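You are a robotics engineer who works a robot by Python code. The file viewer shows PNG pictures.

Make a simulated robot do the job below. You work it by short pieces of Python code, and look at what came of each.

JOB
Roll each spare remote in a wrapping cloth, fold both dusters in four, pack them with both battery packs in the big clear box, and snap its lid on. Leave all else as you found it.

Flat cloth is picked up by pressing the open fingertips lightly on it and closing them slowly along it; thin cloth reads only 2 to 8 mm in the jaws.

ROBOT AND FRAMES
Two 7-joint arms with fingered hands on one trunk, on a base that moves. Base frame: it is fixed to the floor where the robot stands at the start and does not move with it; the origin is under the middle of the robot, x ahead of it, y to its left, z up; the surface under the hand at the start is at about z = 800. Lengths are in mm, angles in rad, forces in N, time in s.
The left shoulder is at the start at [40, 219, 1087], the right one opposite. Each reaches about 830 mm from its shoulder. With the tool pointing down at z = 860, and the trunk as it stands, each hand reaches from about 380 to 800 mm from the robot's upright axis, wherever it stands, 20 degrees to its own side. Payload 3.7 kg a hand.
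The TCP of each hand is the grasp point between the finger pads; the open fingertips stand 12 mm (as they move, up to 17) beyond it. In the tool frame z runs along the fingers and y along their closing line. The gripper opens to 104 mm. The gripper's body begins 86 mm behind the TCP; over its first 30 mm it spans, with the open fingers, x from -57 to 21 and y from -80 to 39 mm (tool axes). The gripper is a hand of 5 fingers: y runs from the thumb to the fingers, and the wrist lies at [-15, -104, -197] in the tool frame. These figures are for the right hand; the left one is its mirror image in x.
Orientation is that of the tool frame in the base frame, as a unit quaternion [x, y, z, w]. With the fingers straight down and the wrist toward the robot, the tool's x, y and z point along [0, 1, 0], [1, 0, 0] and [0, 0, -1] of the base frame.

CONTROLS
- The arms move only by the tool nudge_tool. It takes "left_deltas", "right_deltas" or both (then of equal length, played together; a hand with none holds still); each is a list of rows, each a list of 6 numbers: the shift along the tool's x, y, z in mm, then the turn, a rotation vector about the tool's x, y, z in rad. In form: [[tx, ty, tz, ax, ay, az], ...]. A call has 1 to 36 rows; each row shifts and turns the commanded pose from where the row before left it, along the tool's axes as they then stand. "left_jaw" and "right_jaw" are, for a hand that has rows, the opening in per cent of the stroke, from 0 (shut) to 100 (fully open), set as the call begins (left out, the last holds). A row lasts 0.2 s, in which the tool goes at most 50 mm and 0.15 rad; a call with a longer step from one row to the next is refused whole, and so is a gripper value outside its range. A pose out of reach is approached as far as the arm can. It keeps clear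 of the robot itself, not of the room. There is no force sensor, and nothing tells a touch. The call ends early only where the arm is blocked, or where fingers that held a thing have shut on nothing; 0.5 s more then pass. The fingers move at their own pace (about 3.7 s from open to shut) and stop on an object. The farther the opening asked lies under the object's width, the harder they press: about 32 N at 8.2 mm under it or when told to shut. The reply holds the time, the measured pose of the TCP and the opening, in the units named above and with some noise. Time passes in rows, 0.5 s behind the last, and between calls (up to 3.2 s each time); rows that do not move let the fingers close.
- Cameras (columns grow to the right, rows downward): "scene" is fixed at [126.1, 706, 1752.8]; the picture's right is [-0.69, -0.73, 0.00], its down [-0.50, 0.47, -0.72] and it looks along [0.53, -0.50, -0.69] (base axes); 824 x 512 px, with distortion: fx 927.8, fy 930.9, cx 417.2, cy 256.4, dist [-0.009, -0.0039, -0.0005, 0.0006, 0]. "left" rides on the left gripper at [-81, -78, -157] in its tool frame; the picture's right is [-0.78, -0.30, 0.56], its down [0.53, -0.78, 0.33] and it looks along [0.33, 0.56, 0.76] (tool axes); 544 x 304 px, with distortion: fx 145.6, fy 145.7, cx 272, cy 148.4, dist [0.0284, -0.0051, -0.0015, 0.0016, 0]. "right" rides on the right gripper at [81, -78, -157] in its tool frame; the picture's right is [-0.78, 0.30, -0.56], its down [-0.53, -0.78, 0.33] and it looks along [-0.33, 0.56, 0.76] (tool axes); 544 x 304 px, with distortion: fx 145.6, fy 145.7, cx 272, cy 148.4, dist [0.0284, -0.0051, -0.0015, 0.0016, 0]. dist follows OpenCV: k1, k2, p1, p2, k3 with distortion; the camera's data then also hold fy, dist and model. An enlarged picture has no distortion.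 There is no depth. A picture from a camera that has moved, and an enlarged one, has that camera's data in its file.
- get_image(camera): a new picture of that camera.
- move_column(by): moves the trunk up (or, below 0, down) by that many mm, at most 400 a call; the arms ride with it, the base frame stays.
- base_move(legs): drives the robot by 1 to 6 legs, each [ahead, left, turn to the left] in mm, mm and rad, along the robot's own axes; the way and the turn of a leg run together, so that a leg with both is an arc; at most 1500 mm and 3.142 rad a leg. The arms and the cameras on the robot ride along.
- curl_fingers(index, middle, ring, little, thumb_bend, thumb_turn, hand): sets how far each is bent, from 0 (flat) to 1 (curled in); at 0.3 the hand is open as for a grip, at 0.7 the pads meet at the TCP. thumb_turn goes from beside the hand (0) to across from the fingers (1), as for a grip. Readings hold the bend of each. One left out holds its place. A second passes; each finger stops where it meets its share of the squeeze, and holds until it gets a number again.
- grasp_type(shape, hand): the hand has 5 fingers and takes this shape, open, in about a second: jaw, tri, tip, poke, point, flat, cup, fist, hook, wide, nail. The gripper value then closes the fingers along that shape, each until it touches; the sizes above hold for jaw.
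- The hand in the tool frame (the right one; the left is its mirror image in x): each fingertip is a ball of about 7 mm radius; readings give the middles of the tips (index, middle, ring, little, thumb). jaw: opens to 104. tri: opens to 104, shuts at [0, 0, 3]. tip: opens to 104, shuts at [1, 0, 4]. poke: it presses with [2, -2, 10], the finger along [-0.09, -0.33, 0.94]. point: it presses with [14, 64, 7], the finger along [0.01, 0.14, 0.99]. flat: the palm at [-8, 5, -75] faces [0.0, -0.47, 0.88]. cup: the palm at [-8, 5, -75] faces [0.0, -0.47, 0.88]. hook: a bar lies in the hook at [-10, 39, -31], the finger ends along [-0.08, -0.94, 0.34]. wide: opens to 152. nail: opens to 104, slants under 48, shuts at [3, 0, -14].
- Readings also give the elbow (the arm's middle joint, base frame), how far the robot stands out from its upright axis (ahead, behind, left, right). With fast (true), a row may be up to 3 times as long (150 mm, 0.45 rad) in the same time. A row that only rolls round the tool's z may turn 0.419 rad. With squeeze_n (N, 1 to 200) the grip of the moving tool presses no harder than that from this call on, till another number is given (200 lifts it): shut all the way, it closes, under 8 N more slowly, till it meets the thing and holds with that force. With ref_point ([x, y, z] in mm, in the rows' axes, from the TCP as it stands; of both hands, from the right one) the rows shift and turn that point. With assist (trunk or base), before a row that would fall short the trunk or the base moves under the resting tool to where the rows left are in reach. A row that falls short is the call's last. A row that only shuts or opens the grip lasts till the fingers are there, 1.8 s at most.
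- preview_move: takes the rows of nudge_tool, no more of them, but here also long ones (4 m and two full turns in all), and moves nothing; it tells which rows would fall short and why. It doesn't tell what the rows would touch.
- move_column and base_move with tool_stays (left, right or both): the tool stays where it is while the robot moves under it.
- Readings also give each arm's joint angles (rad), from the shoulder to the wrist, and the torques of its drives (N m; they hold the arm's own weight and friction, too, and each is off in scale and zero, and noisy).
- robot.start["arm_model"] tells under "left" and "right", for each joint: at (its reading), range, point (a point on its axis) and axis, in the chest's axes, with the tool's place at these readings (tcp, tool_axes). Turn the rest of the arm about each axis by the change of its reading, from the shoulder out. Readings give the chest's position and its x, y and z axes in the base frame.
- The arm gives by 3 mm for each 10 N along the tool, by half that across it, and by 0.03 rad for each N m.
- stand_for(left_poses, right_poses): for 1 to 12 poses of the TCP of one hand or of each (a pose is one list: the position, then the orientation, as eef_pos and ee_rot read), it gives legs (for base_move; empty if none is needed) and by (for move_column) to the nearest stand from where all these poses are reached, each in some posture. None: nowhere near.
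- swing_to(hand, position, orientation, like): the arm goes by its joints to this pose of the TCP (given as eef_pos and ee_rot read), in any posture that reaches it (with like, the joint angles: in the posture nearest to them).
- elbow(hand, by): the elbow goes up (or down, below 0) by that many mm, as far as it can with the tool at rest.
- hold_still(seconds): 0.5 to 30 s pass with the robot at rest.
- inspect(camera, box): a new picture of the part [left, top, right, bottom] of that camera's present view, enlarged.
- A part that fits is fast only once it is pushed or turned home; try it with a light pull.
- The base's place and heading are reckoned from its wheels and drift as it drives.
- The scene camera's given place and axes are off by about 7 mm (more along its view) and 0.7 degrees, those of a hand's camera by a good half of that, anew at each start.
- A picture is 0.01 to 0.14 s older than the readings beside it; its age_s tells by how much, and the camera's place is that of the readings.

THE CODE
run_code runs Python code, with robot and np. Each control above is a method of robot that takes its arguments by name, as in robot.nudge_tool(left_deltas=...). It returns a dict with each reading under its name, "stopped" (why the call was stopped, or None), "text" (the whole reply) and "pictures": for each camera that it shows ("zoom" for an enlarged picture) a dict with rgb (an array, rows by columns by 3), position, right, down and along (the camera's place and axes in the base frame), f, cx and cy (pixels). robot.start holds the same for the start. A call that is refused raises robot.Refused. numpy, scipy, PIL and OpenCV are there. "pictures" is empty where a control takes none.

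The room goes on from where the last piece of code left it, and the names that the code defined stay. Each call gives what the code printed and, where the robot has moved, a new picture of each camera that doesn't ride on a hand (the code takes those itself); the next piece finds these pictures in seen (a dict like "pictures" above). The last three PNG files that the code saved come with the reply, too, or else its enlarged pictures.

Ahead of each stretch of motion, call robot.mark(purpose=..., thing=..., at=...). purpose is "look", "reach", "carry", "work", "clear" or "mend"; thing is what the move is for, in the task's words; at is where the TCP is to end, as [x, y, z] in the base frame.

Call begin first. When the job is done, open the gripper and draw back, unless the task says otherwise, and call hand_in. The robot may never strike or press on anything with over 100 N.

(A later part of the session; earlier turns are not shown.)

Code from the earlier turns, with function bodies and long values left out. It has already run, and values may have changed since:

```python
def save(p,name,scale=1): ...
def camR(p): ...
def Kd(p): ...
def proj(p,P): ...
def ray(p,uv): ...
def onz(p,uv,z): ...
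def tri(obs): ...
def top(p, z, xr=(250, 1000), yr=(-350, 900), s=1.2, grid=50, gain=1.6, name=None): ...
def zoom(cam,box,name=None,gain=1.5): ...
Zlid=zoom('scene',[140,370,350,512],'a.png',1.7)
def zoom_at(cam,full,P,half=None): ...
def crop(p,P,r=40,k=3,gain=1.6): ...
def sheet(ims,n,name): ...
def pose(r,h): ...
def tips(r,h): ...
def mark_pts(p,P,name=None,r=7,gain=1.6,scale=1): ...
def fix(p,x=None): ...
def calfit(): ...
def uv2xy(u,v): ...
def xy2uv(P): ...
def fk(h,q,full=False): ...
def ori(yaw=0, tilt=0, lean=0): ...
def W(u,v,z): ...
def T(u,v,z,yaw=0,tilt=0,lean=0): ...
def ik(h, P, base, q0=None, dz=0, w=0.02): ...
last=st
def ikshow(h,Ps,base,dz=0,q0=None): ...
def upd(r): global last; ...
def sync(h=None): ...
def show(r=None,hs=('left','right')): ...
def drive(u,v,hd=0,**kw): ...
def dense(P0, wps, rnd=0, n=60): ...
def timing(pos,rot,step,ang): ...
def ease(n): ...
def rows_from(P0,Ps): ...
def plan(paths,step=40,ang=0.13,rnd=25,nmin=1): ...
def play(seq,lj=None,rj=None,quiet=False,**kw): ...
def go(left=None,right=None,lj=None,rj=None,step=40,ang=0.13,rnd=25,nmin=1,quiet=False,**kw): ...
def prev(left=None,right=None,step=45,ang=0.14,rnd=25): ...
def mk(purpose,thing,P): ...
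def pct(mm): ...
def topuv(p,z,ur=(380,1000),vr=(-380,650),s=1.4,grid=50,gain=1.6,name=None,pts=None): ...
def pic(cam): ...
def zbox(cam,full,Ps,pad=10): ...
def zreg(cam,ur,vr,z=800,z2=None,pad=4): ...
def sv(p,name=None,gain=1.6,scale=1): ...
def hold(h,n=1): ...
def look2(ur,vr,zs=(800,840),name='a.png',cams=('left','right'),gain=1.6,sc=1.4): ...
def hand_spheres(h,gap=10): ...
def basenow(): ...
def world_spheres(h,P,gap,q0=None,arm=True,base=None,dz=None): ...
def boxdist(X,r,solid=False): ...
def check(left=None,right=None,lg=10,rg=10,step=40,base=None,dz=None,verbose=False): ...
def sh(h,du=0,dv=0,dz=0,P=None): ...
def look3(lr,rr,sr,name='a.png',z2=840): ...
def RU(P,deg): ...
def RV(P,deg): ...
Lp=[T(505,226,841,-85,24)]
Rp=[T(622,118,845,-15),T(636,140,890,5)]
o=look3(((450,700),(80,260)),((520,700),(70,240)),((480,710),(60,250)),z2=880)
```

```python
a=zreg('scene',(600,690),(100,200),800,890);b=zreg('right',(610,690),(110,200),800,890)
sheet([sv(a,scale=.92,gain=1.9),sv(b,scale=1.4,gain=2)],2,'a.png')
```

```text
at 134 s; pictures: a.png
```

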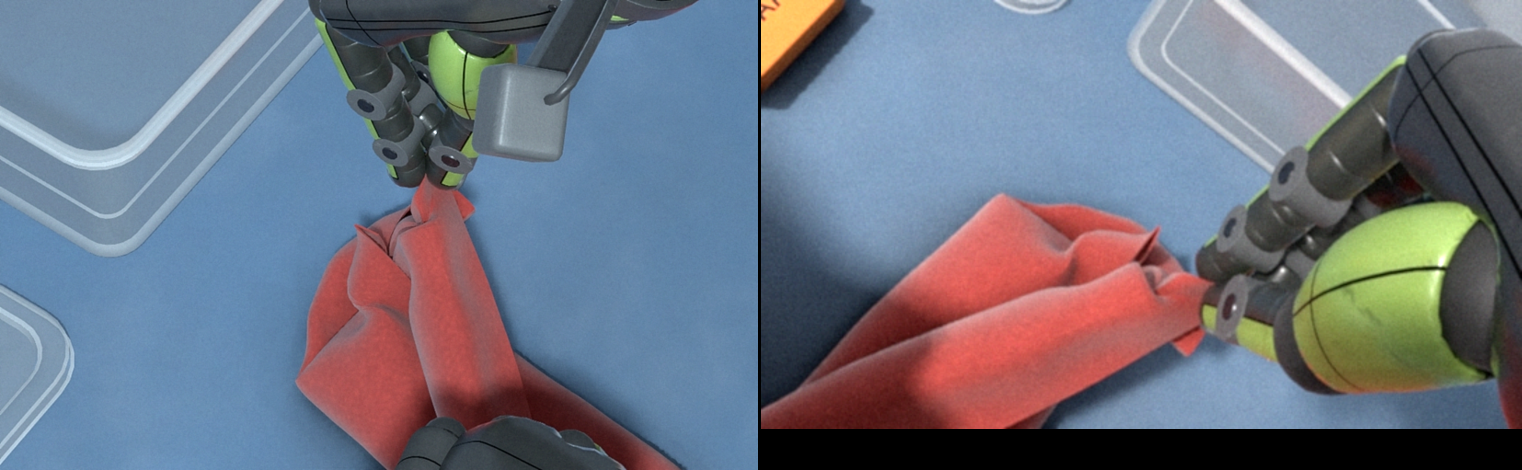

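```python
Rp=[T(645,180,895,15),T(650,222,872,22)]
Lp=[T(505,238,841,-85,24)]
check(Lp,Rp,10,10)
go(Lp,Rp,step=16,ang=0.1,rnd=15)
print(last['right_fingertips'])
o=look3(((450,700),(100,270)),((520,700),(100,270)),((480,710),(80,270)),z2=870)
```

```text
min: hands 54 box 28 wallR 195 wallB 266 table 53 ikL -0 ikR -0 rows [3, 3, 0, 3, 1, 0, 2] of 4
t 135.8 stopped None
  left [505.1 237.3 840.5] err [ 0.1 -0.7 -0.5] [0.5 0.1 0.3] gap 0.0 elb [281. 602. 991.] q [1.03, 0.96, -1.2, 1.79, 2.12, -0.84, -1.07]
  right [649.3 222.6 871.1] err [-0.7  0.6 -0.9] [ 0.3 -0.   0.2] gap 0.0 elb [413. -74. 988.] q [1.23, 0.02, -1.09, 1.28, 0.67, -1.39, 0.68]
[[5.3, 1.6, 4.0], [-11.1, -1.4, 3.1], [-27.0, 0.2, 1.1], [-43.0, 1.3, -12.5], [-2.4, -8.1, 4.3]]
at 140 s; pictures: scene, a.png
```

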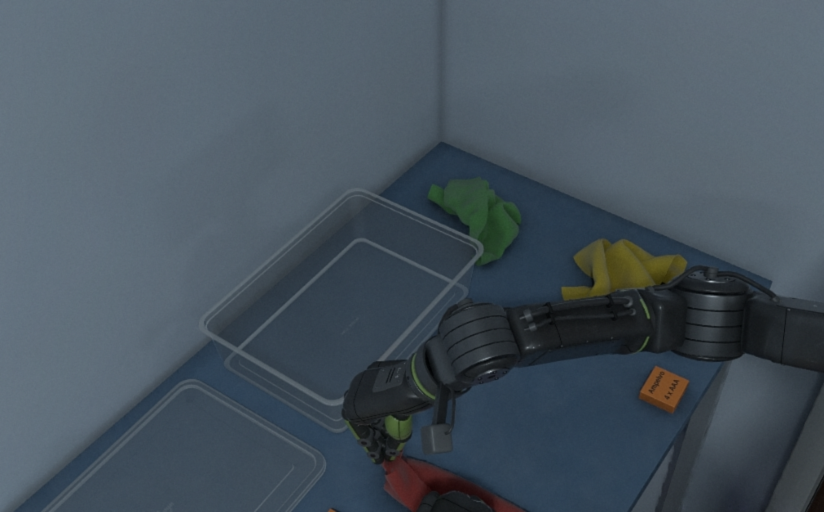

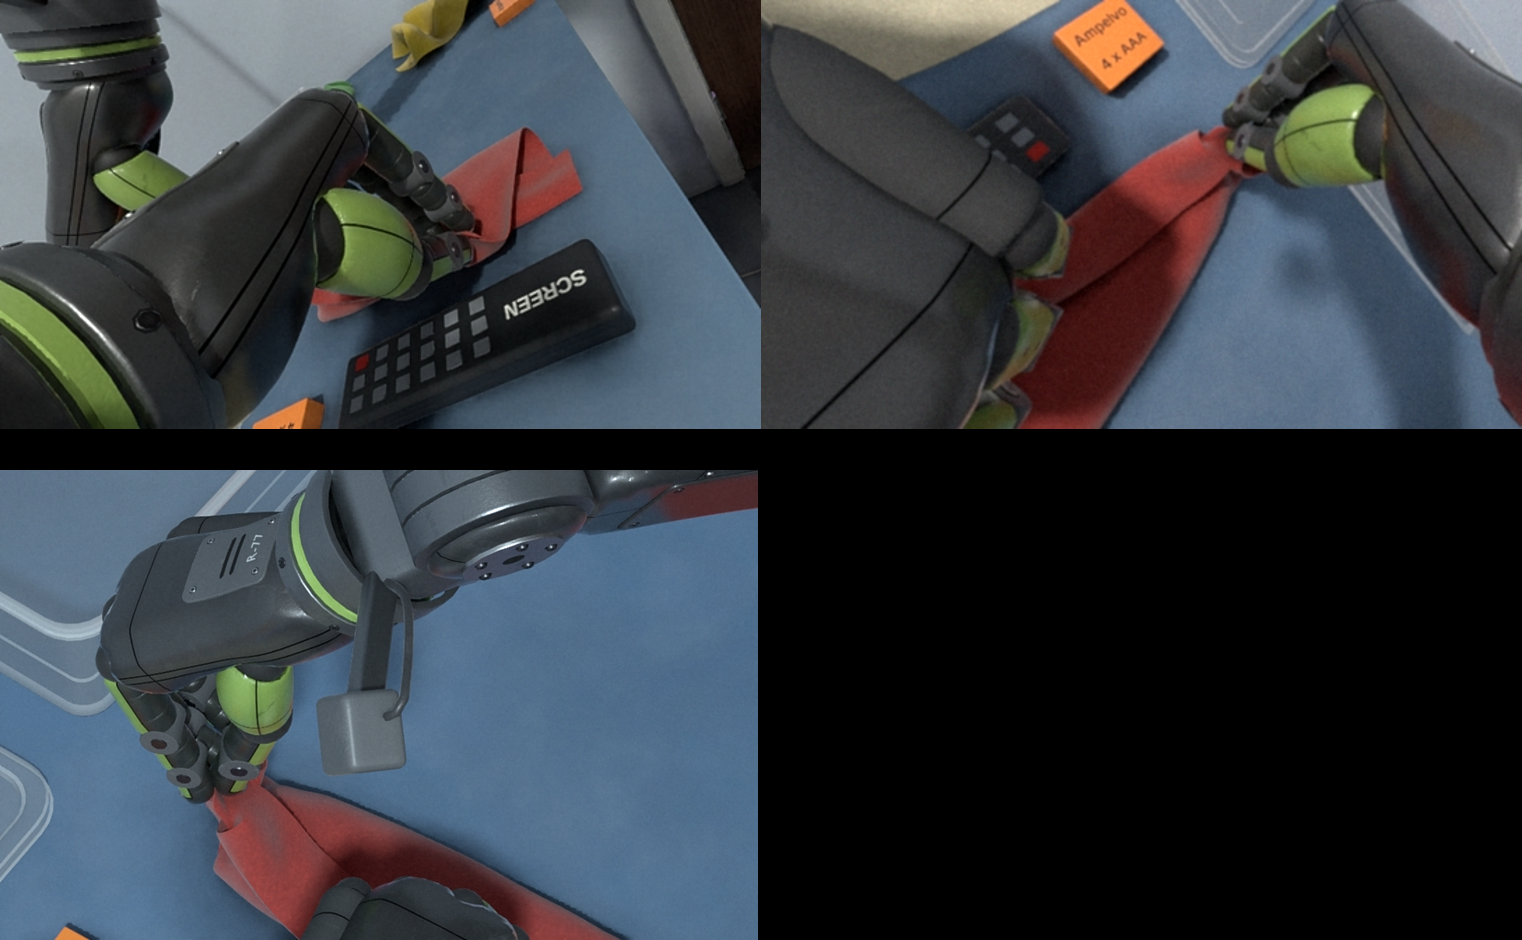

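```python
Rp=[T(652,236,850,25),T(652,244,830,28)]
Lp=[T(505,241,832,-85,26)]
check(Lp,Rp,10,10)
go(Lp,Rp,step=14,ang=0.1,rnd=10,quiet=True)
mk('clear','red wrapping cloth',T(520,260,900))
Lp=[T(505,250,838,-85,26)];Rp=[T(652,252,834,28)]
go(Lp,Rp,lj=pct(26),rj=pct(26),nmin=5,quiet=True)
Lp=[T(507,262,880,-86,16),T(540,235,905,-90,0)];Rp=[T(650,252,880,28),T(630,150,915,45),T(620,20,900,65)]
check(Lp,Rp,26,26)
go(Lp,Rp,lj=pct(62),rnd=20)
o=look3(((430,700),(120,290)),((430,700),(120,290)),((480,710),(100,290)),z2=840)
sheet([topuv(o[c],815,(420,720),(100,310),s=2.3,grid=20,gain=1.8) for c in o],3,'b.png')
```

```text
min: hands 25 box 10 wallR 252 wallB 261 table 42 ikL -0 ikR -0 rows [1, 1, 0, 1, 1, 0, 0] of 2
min: hands 32 box 15 wallR 70 wallB 258 table 55 ikL -0 ikR -0 rows [0, 0, 8, 0, 0, 2, 6] of 9
t 149.3 stopped None
  left [540.3 233.9 904.5] err [ 0.3 -1.1 -0.5] [0.1 0.  0.1] gap 62.5 elb [ 356.  551. 1058.] q [1.44, 0.73, -1.32, 1.65, 1.89, -1.23, -0.72]
  right [619.1  19.5 899.6] err [-0.9 -0.5 -0.4] [ 0.3  0.3 -0.1] gap 25.5 elb [ 369. -247.  995.] q [1.18, 0.59, -0.91, 1.48, 1.44, -1.37, -0.39]
at 149 s; pictures: scene, a.png, b.png
```

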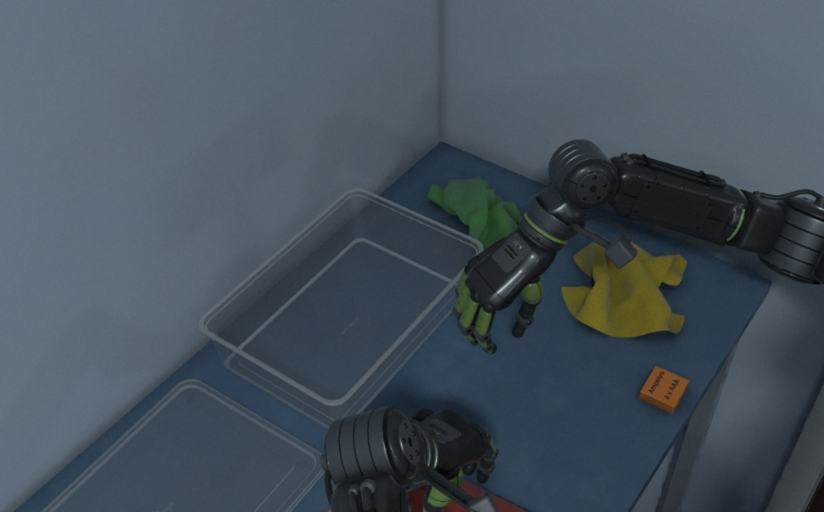

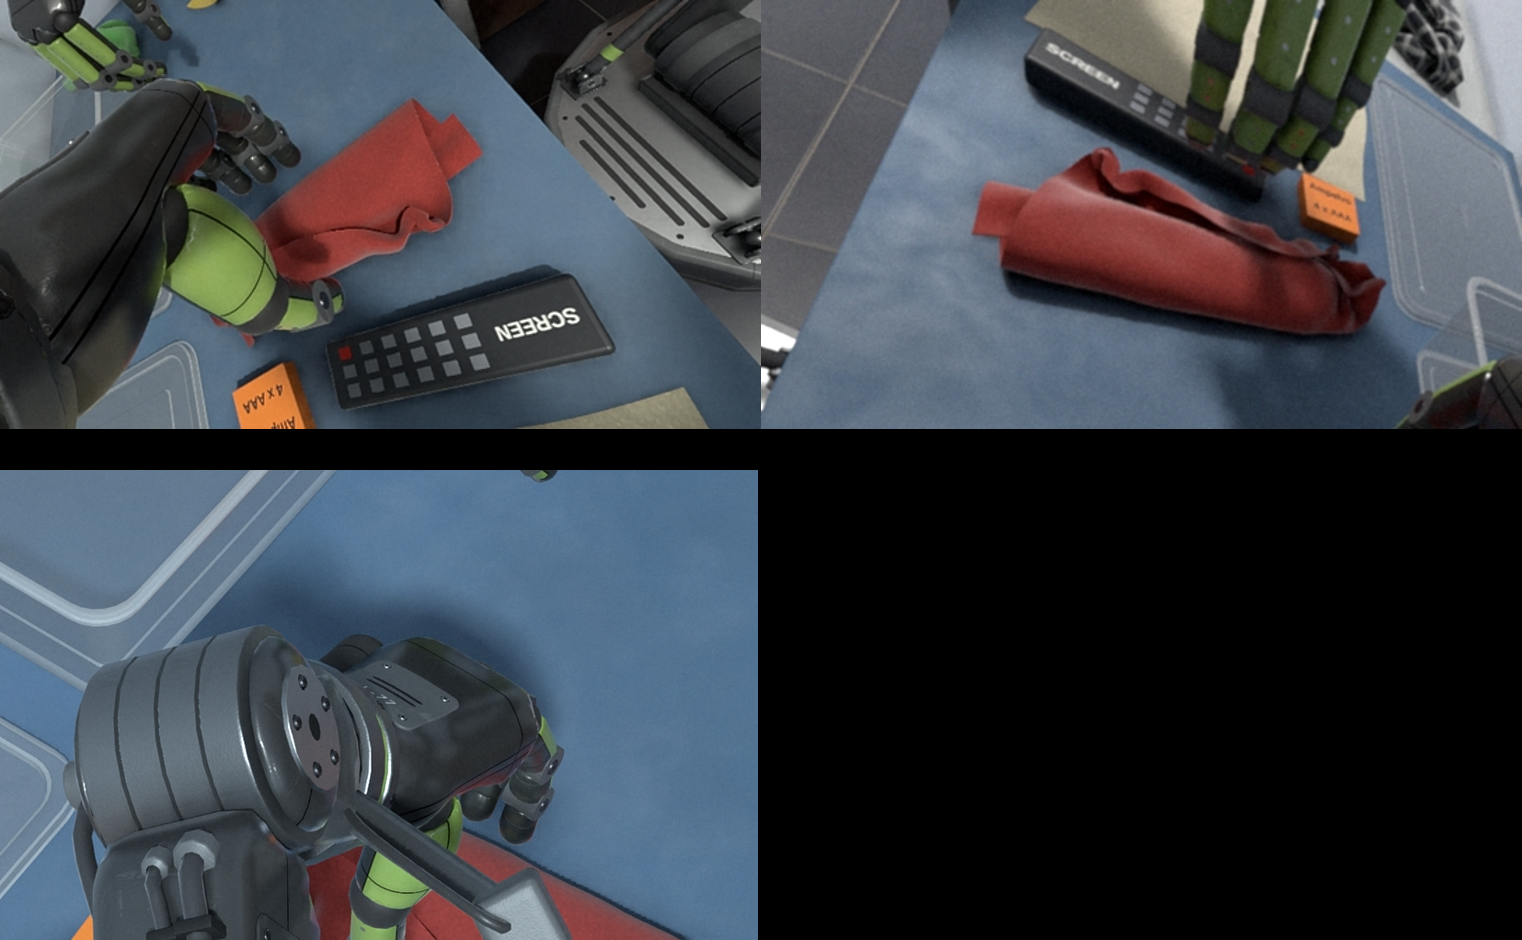

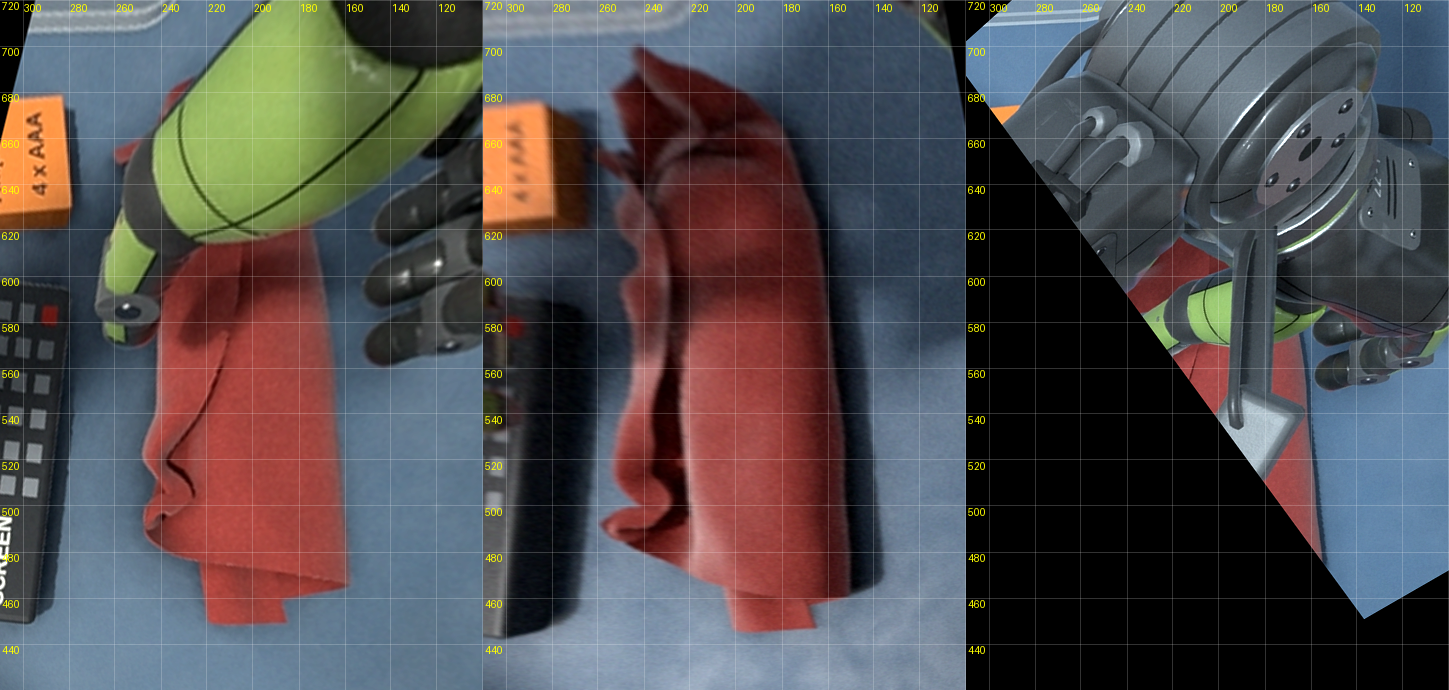

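```python
a=zreg('left',(470,610),(170,260),800,835);b=zreg('right',(470,680),(170,260),800,835)
sheet([sv(a,scale=2,gain=2),sv(b,scale=2,gain=2)],1,'a.png')
sheet([topuv(p,826,(450,690),(140,280),s=3.6,grid=20,gain=2) for p in (a,b)],2,'b.png')
```

```text
at 149 s; pictures: a.png, b.png
```

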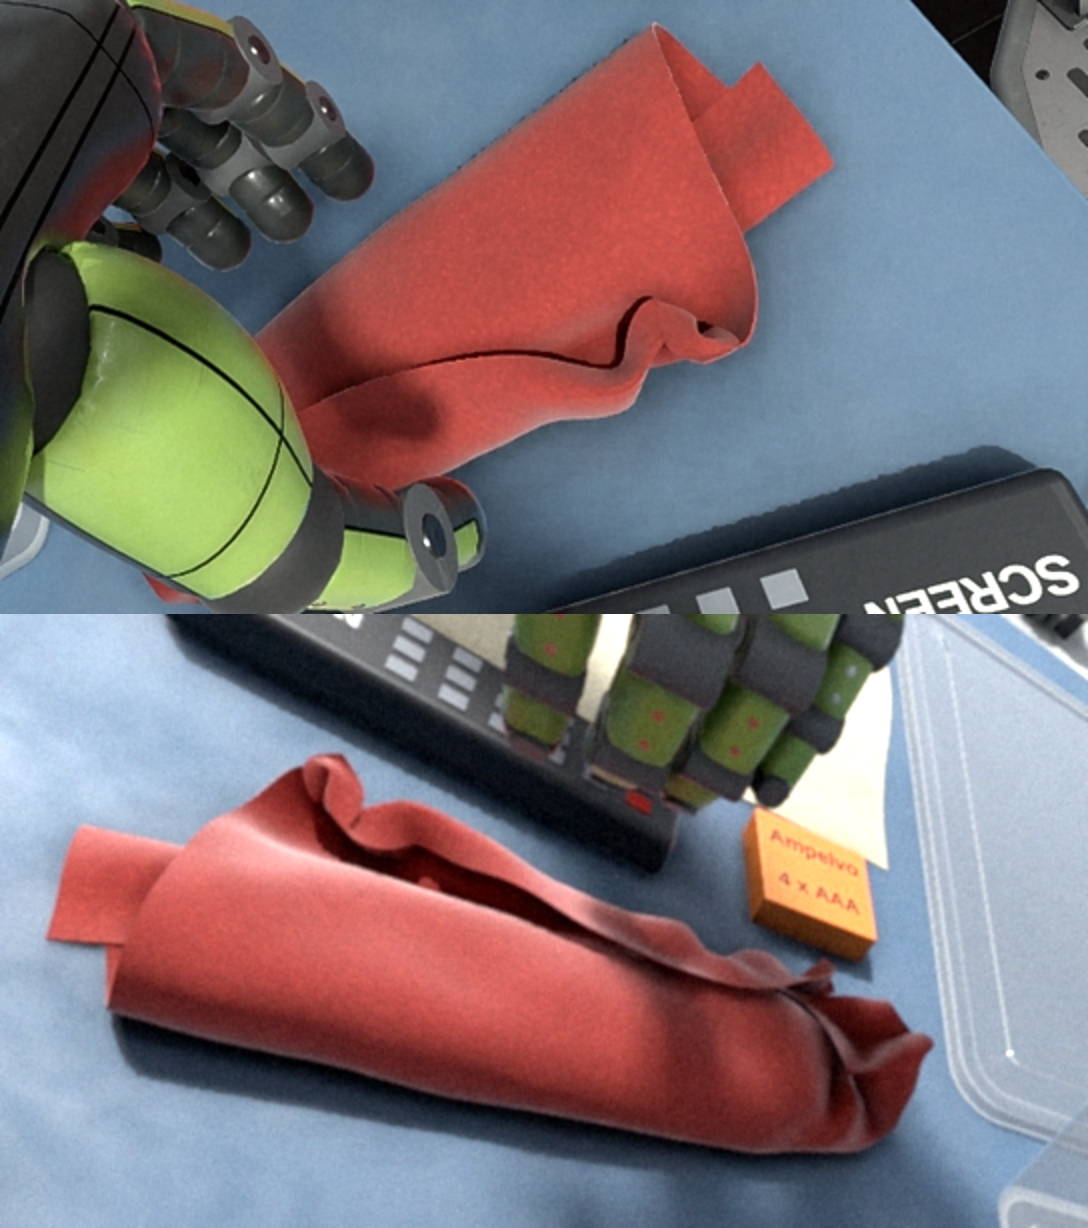

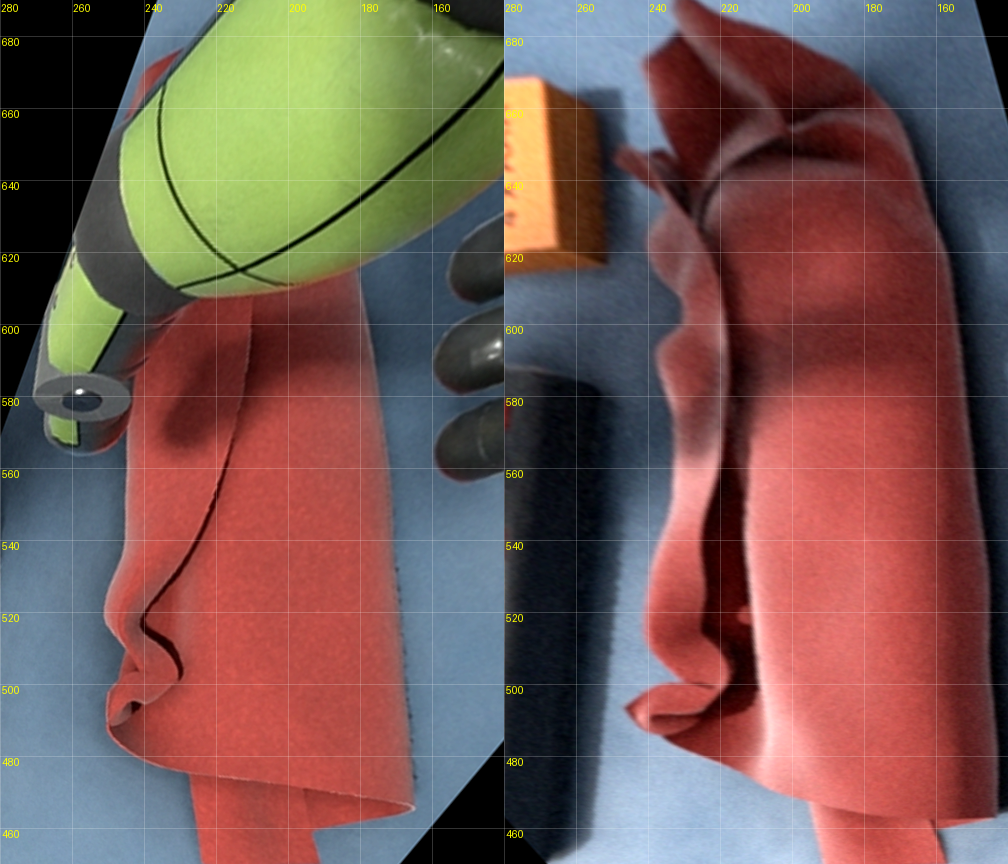

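```python
mk('reach','red roll with the white remote',T(537,189,816))
upd(robot.grasp_type(shape='tri',hand='left')); print(last['left_fingertips'],last['left_finger_gap'])
go(left=[T(538,200,880,-87),T(538,182,845,-86)],lj=pct(60),step=16,nmin=8,rnd=15)
print(last['left_fingertips'])
a=zreg('left',(480,600),(140,260),800,850);b=zreg('right',(480,620),(140,260),800,850)
sheet([sv(a,scale=1.4,gain=2),sv(b,scale=1.4,gain=2)],2,'a.png')
sheet([topuv(p,824,(450,690),(130,280),s=3.2,grid=20,gain=2,pts=xy2uv(tips(last,'left'))) for p in (a,b)],2,'b.png')
```

```text
[[-8.4, 55.9, 4.4], [9.3, 57.7, 3.7], [25.0, -6.6, -53.4], [37.3, -8.6, -57.9], [-0.1, -58.3, 2.1]] 97.3
t 152.4 stopped None
  left [538.8 181.  844.9] err [ 0.8 -1.  -0.1] [0.2 0.  0.3] gap 60.7 elb [ 373.  523. 1035.] q [1.37, 0.62, -1.42, 1.66, 1.74, -1.06, -0.58]
[[-8.4, 37.5, 4.3], [9.1, 37.3, 3.6], [25.5, -6.2, -55.3], [36.8, -8.7, -62.9], [-0.4, -37.6, 2.7]]
at 152 s; pictures: scene, a.png, b.png
```

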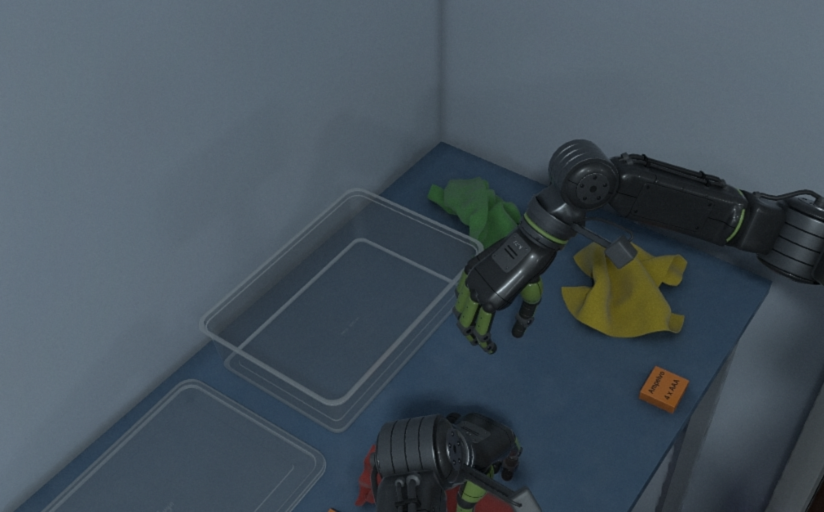

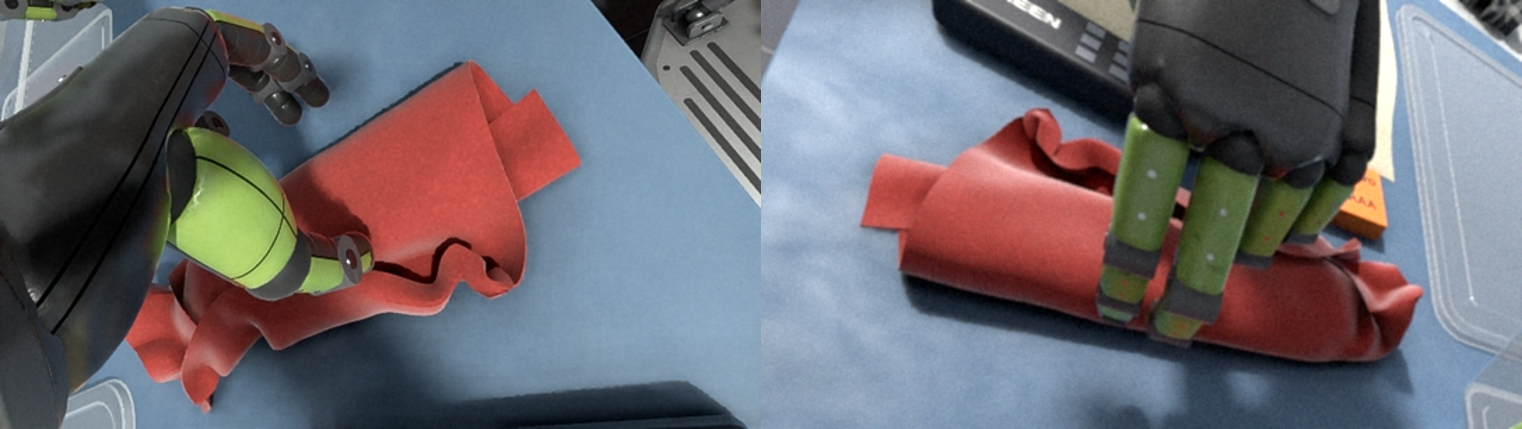

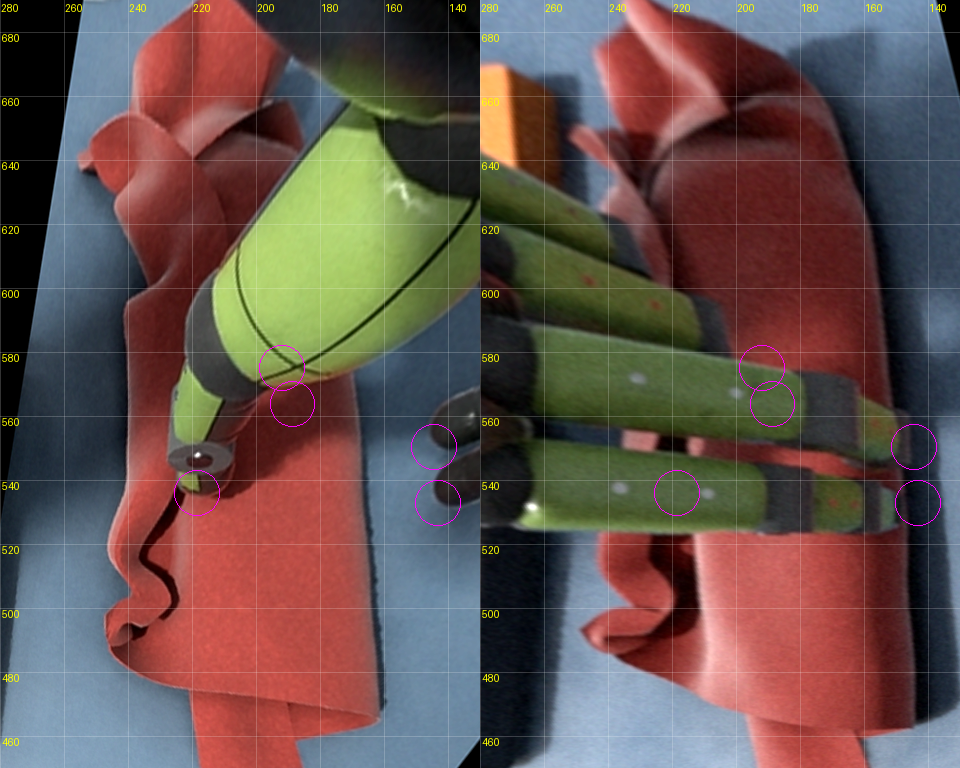

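```python
go(left=[T(533,180,831,-86),T(534,186,822,-86),T(537,188,817,-86)],step=8,rnd=4)
a=zreg('left',(480,640),(140,260),800,830)
r=play(hold('left'),lj=0,squeeze_n=12)
print(last['left_fingertips'])
a2=zreg('left',(480,640),(140,260),800,830);b=zreg('right',(460,680),(140,260),800,830)
sheet([sv(a,scale=1.4,gain=2),sv(a2,scale=1.4,gain=2),sv(b,scale=1.4,gain=2)],2,'a.png')
```

```text
t 153.9 stopped None
  left [537.2 187.  816.1] err [ 0.2 -1.  -0.9] [0.3 0.  0.4] gap 60.7 elb [ 367.  526. 1020.] q [1.31, 0.64, -1.43, 1.65, 1.71, -1.02, -0.61]
t 156.0 stopped None
  left [536.8 187.1 816.6] err [-0.2 -0.9 -0.4] [0.3 0.  0.4] gap 31.1 elb [ 367.  526. 1020.] q [1.31, 0.64, -1.43, 1.65, 1.71, -1.02, -0.61]
[[-8.9, 20.2, 4.5], [9.4, 19.9, 4.3], [24.7, -7.3, -59.5], [36.2, -7.9, -65.2], [0.2, -32.6, 3.2]]
at 159 s; pictures: scene, a.png
```

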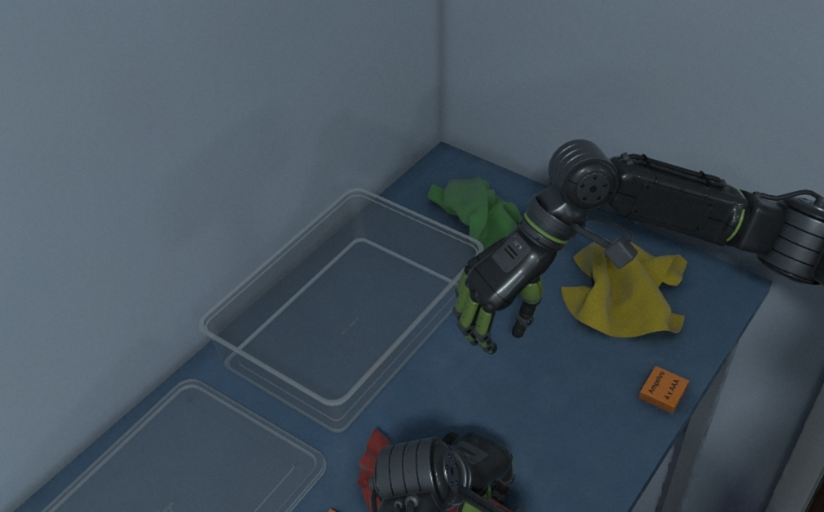

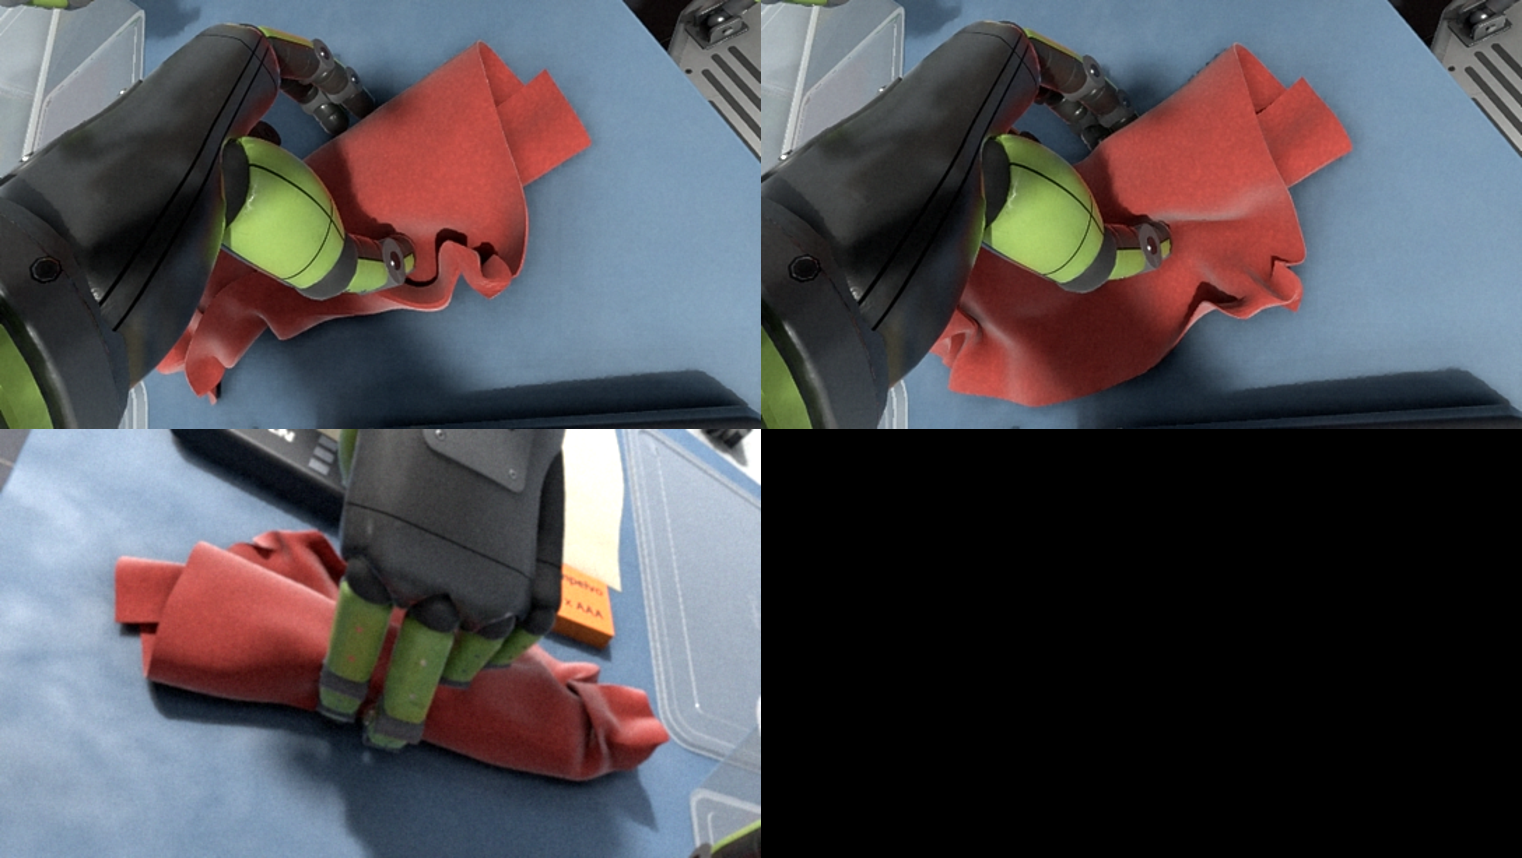

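```python
Zlf=fix(Zlid)
zr=zreg('right',(700,960),(230,420),800,815)
zl=zreg('left',(700,960),(230,420),800,815)
sheet([topuv(p,808,(700,800),(220,320),s=6,grid=10,gain=1.8) for p in (Zlf,zr)],2,'a.png')
sv(zr,'b.png',scale=2.2)
z1=zreg('scene',(705,760),(225,285),800,812); sv(z1,'c.png',gain=2)
```

```text
at 167 s; pictures: a.png, b.png, c.png
```

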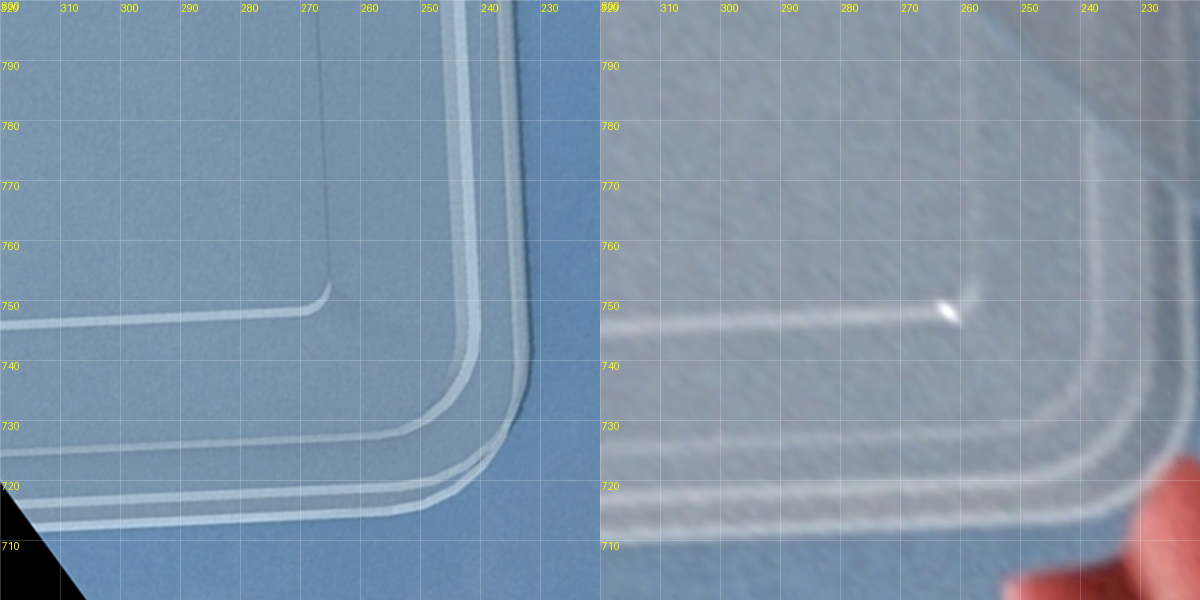

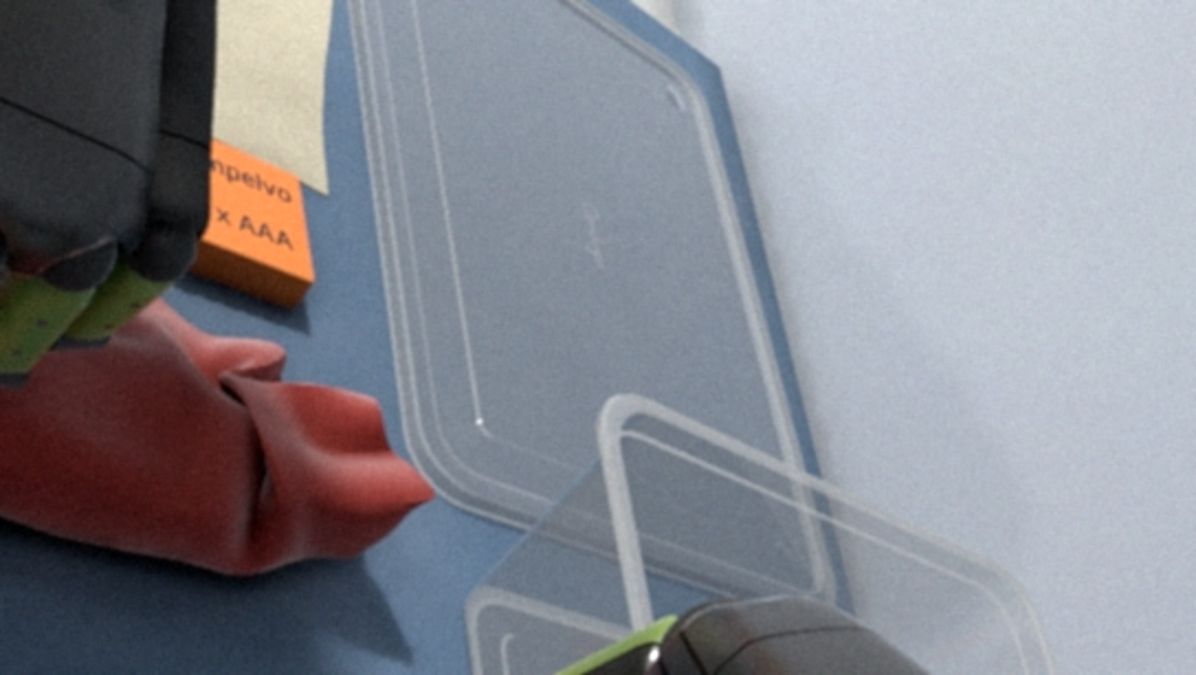

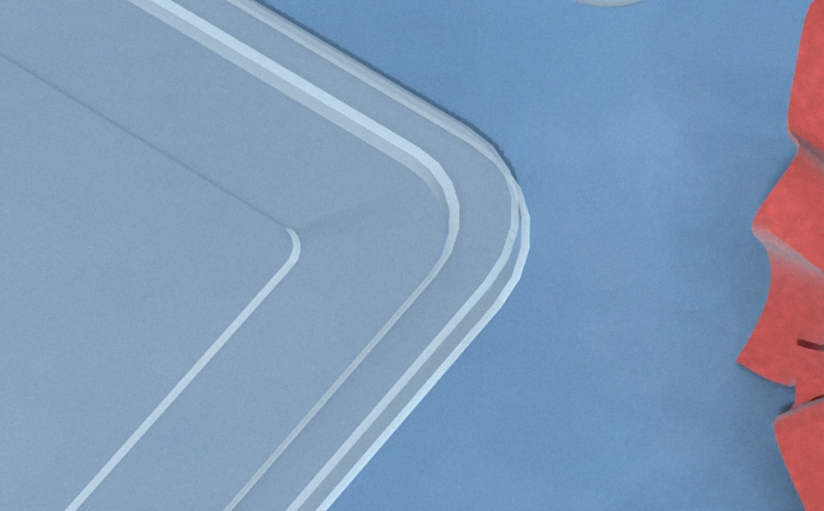

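```python
mk('carry','red roll with the white remote: tuck its hem under, on the lid',T(765,372,828))
Lp=[T(540,200,905,-84),T(690,330,915,-35,4),T(812,372,900,0,10)]
check(Lp+[T(795,372,862,0,5),T(765,372,834,0,0),T(762,372,828,0)],None,40,26)
prev(Lp+[T(795,372,862,0,5),T(765,372,834,0,0),T(762,372,828,0)])
```

```text
min: hands 96 box 56 wallR 70 wallB 125 table 55 ikL -0 ikR -0 rows [1, 0, 0, 13, 16, 10, 0] of 17
16 rows: every row is in reach
left fingertips at the last pose, as now bent (base frame): [[708.0, 492.0, 825.0], [707.0, 511.0, 824.0], [678.0, 521.0, 894.0], [675.0, 533.0, 899.0], [655.0, 492.0, 826.0]]
at 168 s; pictures: scene
```

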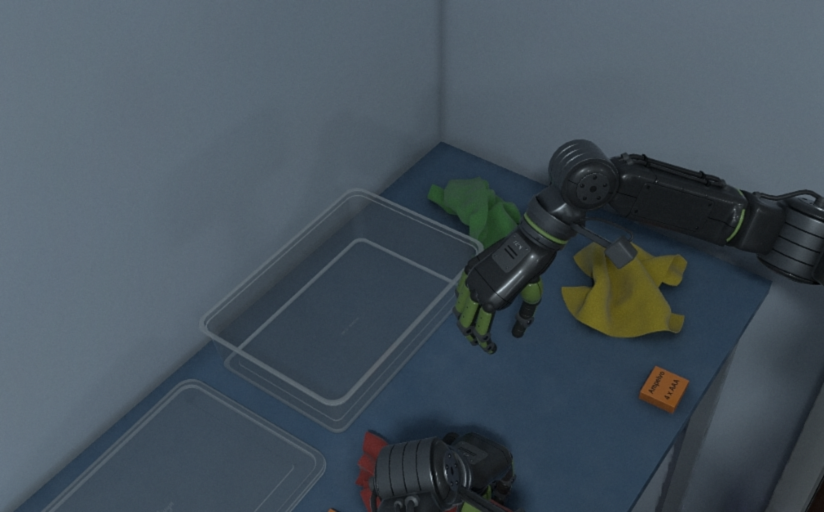

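```python
go(Lp,step=35,rnd=35)
print(last['left_fingertips'])
a=zreg('left',(740,860),(260,540),810,910);b=zreg('right',(740,860),(260,540),810,910);c=zreg('scene',(740,860),(260,540),810,910)
sheet([sv(a,scale=1.4,gain=2),sv(b,scale=1.4,gain=2),sv(c,scale=.92)],2,'a.png')
```

```text
t 175.7 stopped None
  left [812.7 370.6 900.1] err [ 0.7 -1.4  0.1] [0.1 0.3 0.1] gap 31.4 elb [ 397.  485. 1076.] q [1.52, 0.49, -1.5, 0.92, 1.1, -0.86, 0.57]
[[-9.0, 18.7, 4.0], [8.5, 22.2, 5.8], [24.5, -4.5, -64.9], [37.2, -5.1, -71.0], [-0.7, -32.0, 2.8]]
at 176 s; pictures: scene, a.png
```

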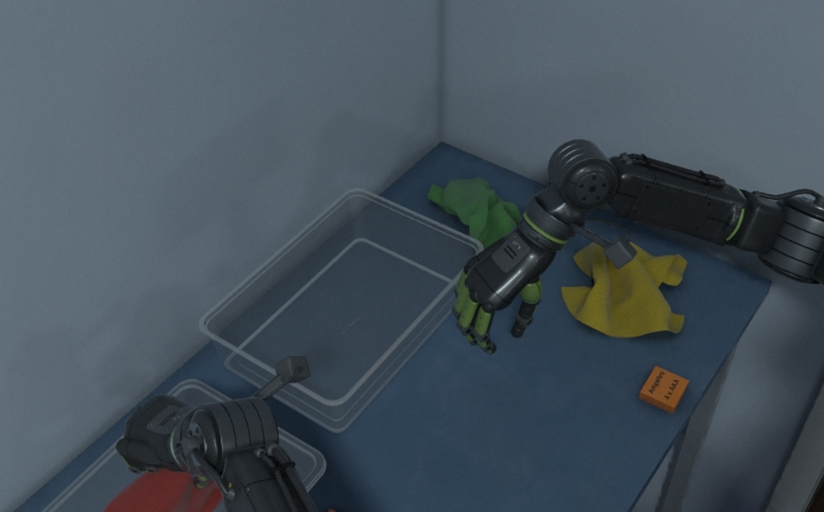

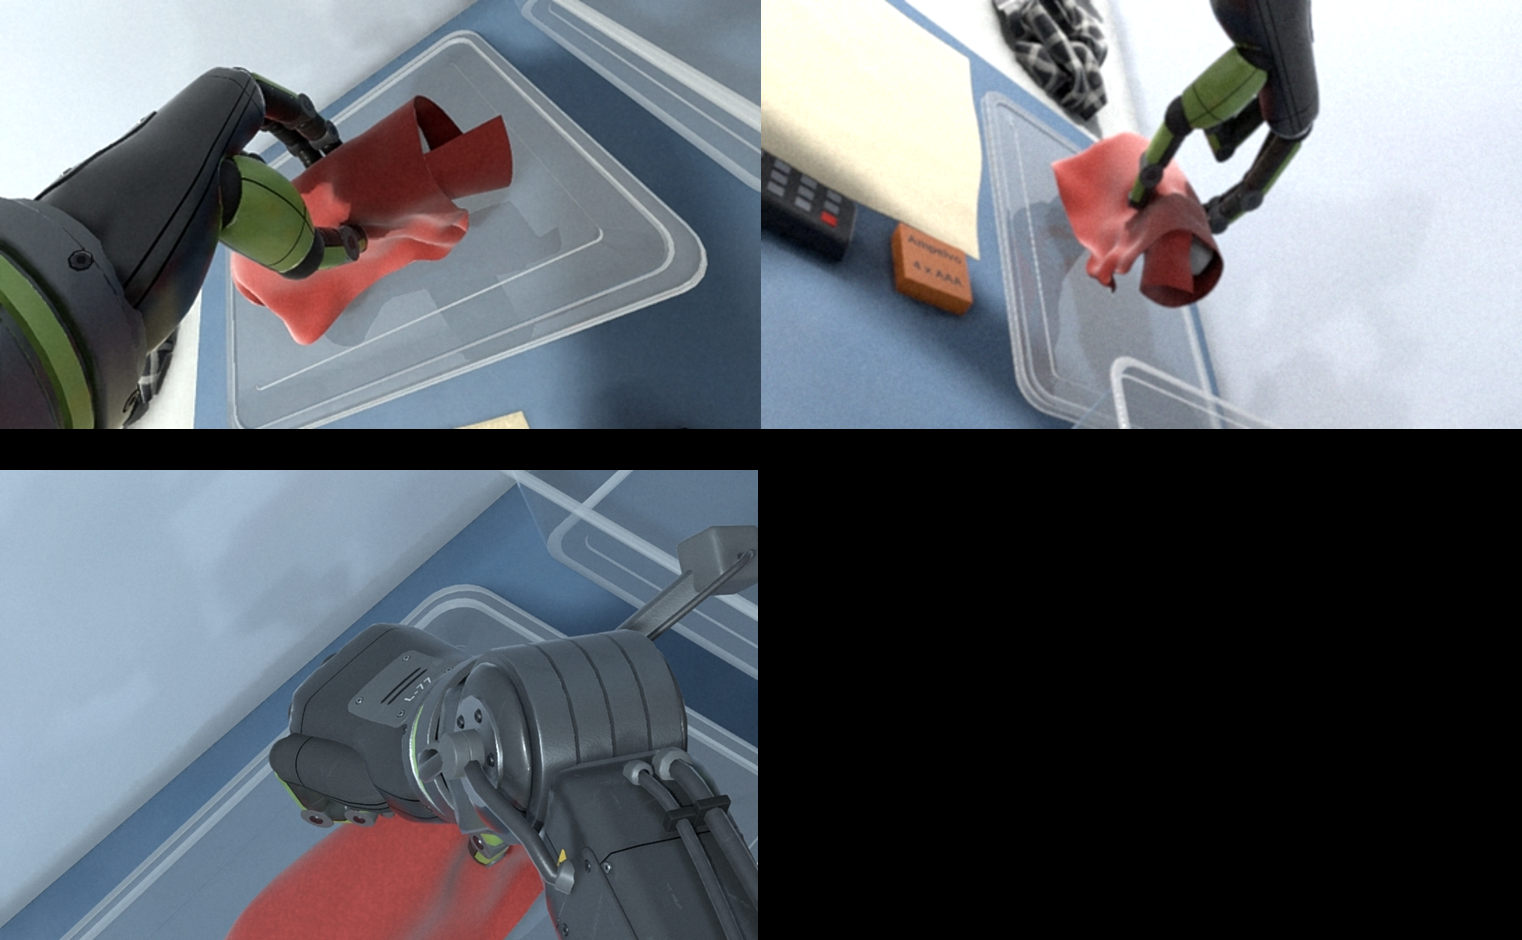

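```python
def t2(p,uv,q,uv2,s1=1.4,s2=1.4):
    X,e=tri([(p,np.array(uv)/s1),(q,np.array(uv2)/s2)]); return xy2uv(X).round(0),np.round(e[0],1)
print('hem far',t2(a,(305,343),b,(1052-761,163)))
print('hem near',t2(a,(466,222),b,(1112-761,290)))
print('inner corner',t2(a,(501,115),b,(1192-761,288)))
print('tips',xy2uv(tips(last,'left')).round(0))
b2=zreg('right',(760,850),(280,520),830,910)
sv(b2,'a.png',gain=2,scale=2.2)
print(xy2uv(b2['position']))
```

```text
hem far (array([757., 464., 828.]), np.float64(3.0))
hem near (array([779., 320., 848.]), np.float64(0.1))
inner corner (array([792., 277., 904.]), np.float64(1.7))
tips [[832. 362. 899.]
 [836. 379. 898.]
 [797. 395. 963.]
 [796. 407. 969.]
 [782. 370. 892.]]
[ 514.42421044  -16.07301186 1057.4       ]
at 176 s; pictures: a.png
```

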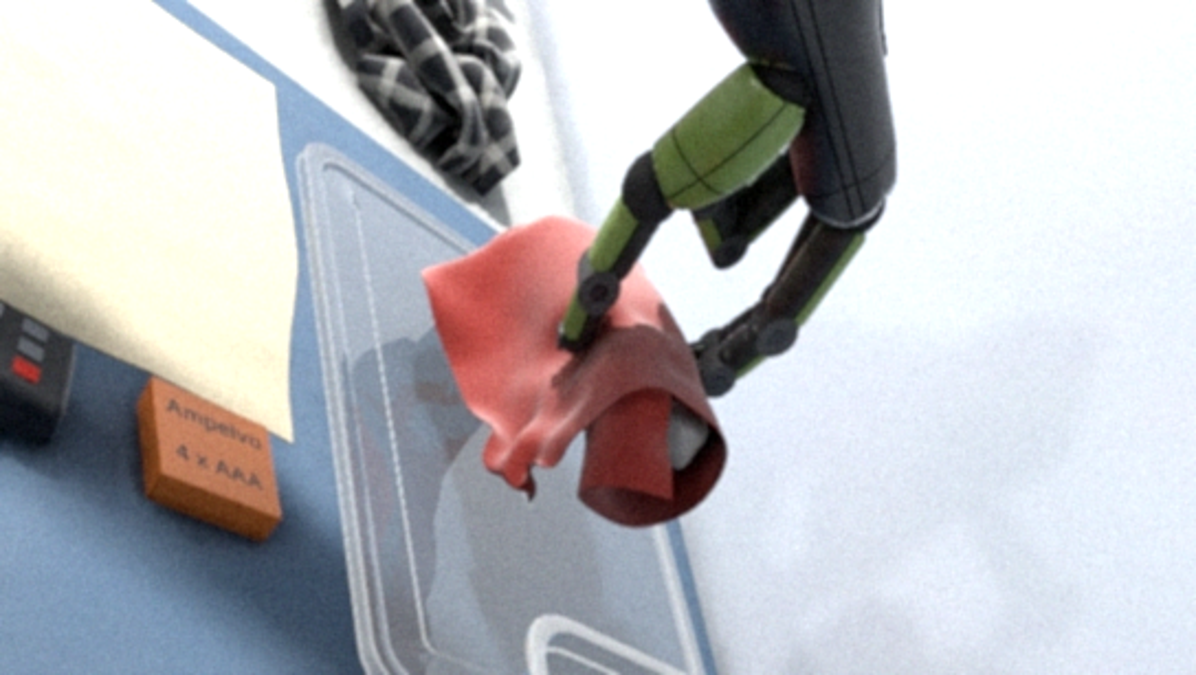

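```python
Lp=[T(842,372,902,-4,32,4),T(828,372,872,-5,34,5),T(795,372,850,-6,20,5)]
check(Lp,None,40,26)
go(Lp,step=16,ang=0.1,rnd=12)
print(last['left_fingertips'])
a=zreg('left',(740,860),(260,540),810,870);b=zreg('right',(740,850),(270,520),810,870)
sheet([sv(a,scale=1.4,gain=2),sv(b,scale=1.4,gain=1.7)],2,'a.png')
```

```text
min: hands 208 box 56 wallR 70 wallB 102 table 61 ikL -0 ikR -0 rows [6, 0, 0, 2, 6, 3, 0] of 7
t 178.6 stopped None
  left [795.1 370.6 850.4] err [ 0.1 -1.4  0.4] [0.1 0.4 0. ] gap 31.4 elb [ 373.  524. 1045.] q [1.41, 0.63, -1.58, 1.2, 0.69, -0.67, 0.89]
[[-9.0, 18.7, 4.0], [8.4, 22.3, 4.1], [24.5, -4.5, -64.9], [37.2, -5.1, -71.0], [-0.7, -32.0, 2.8]]
at 180 s; pictures: scene, a.png
```

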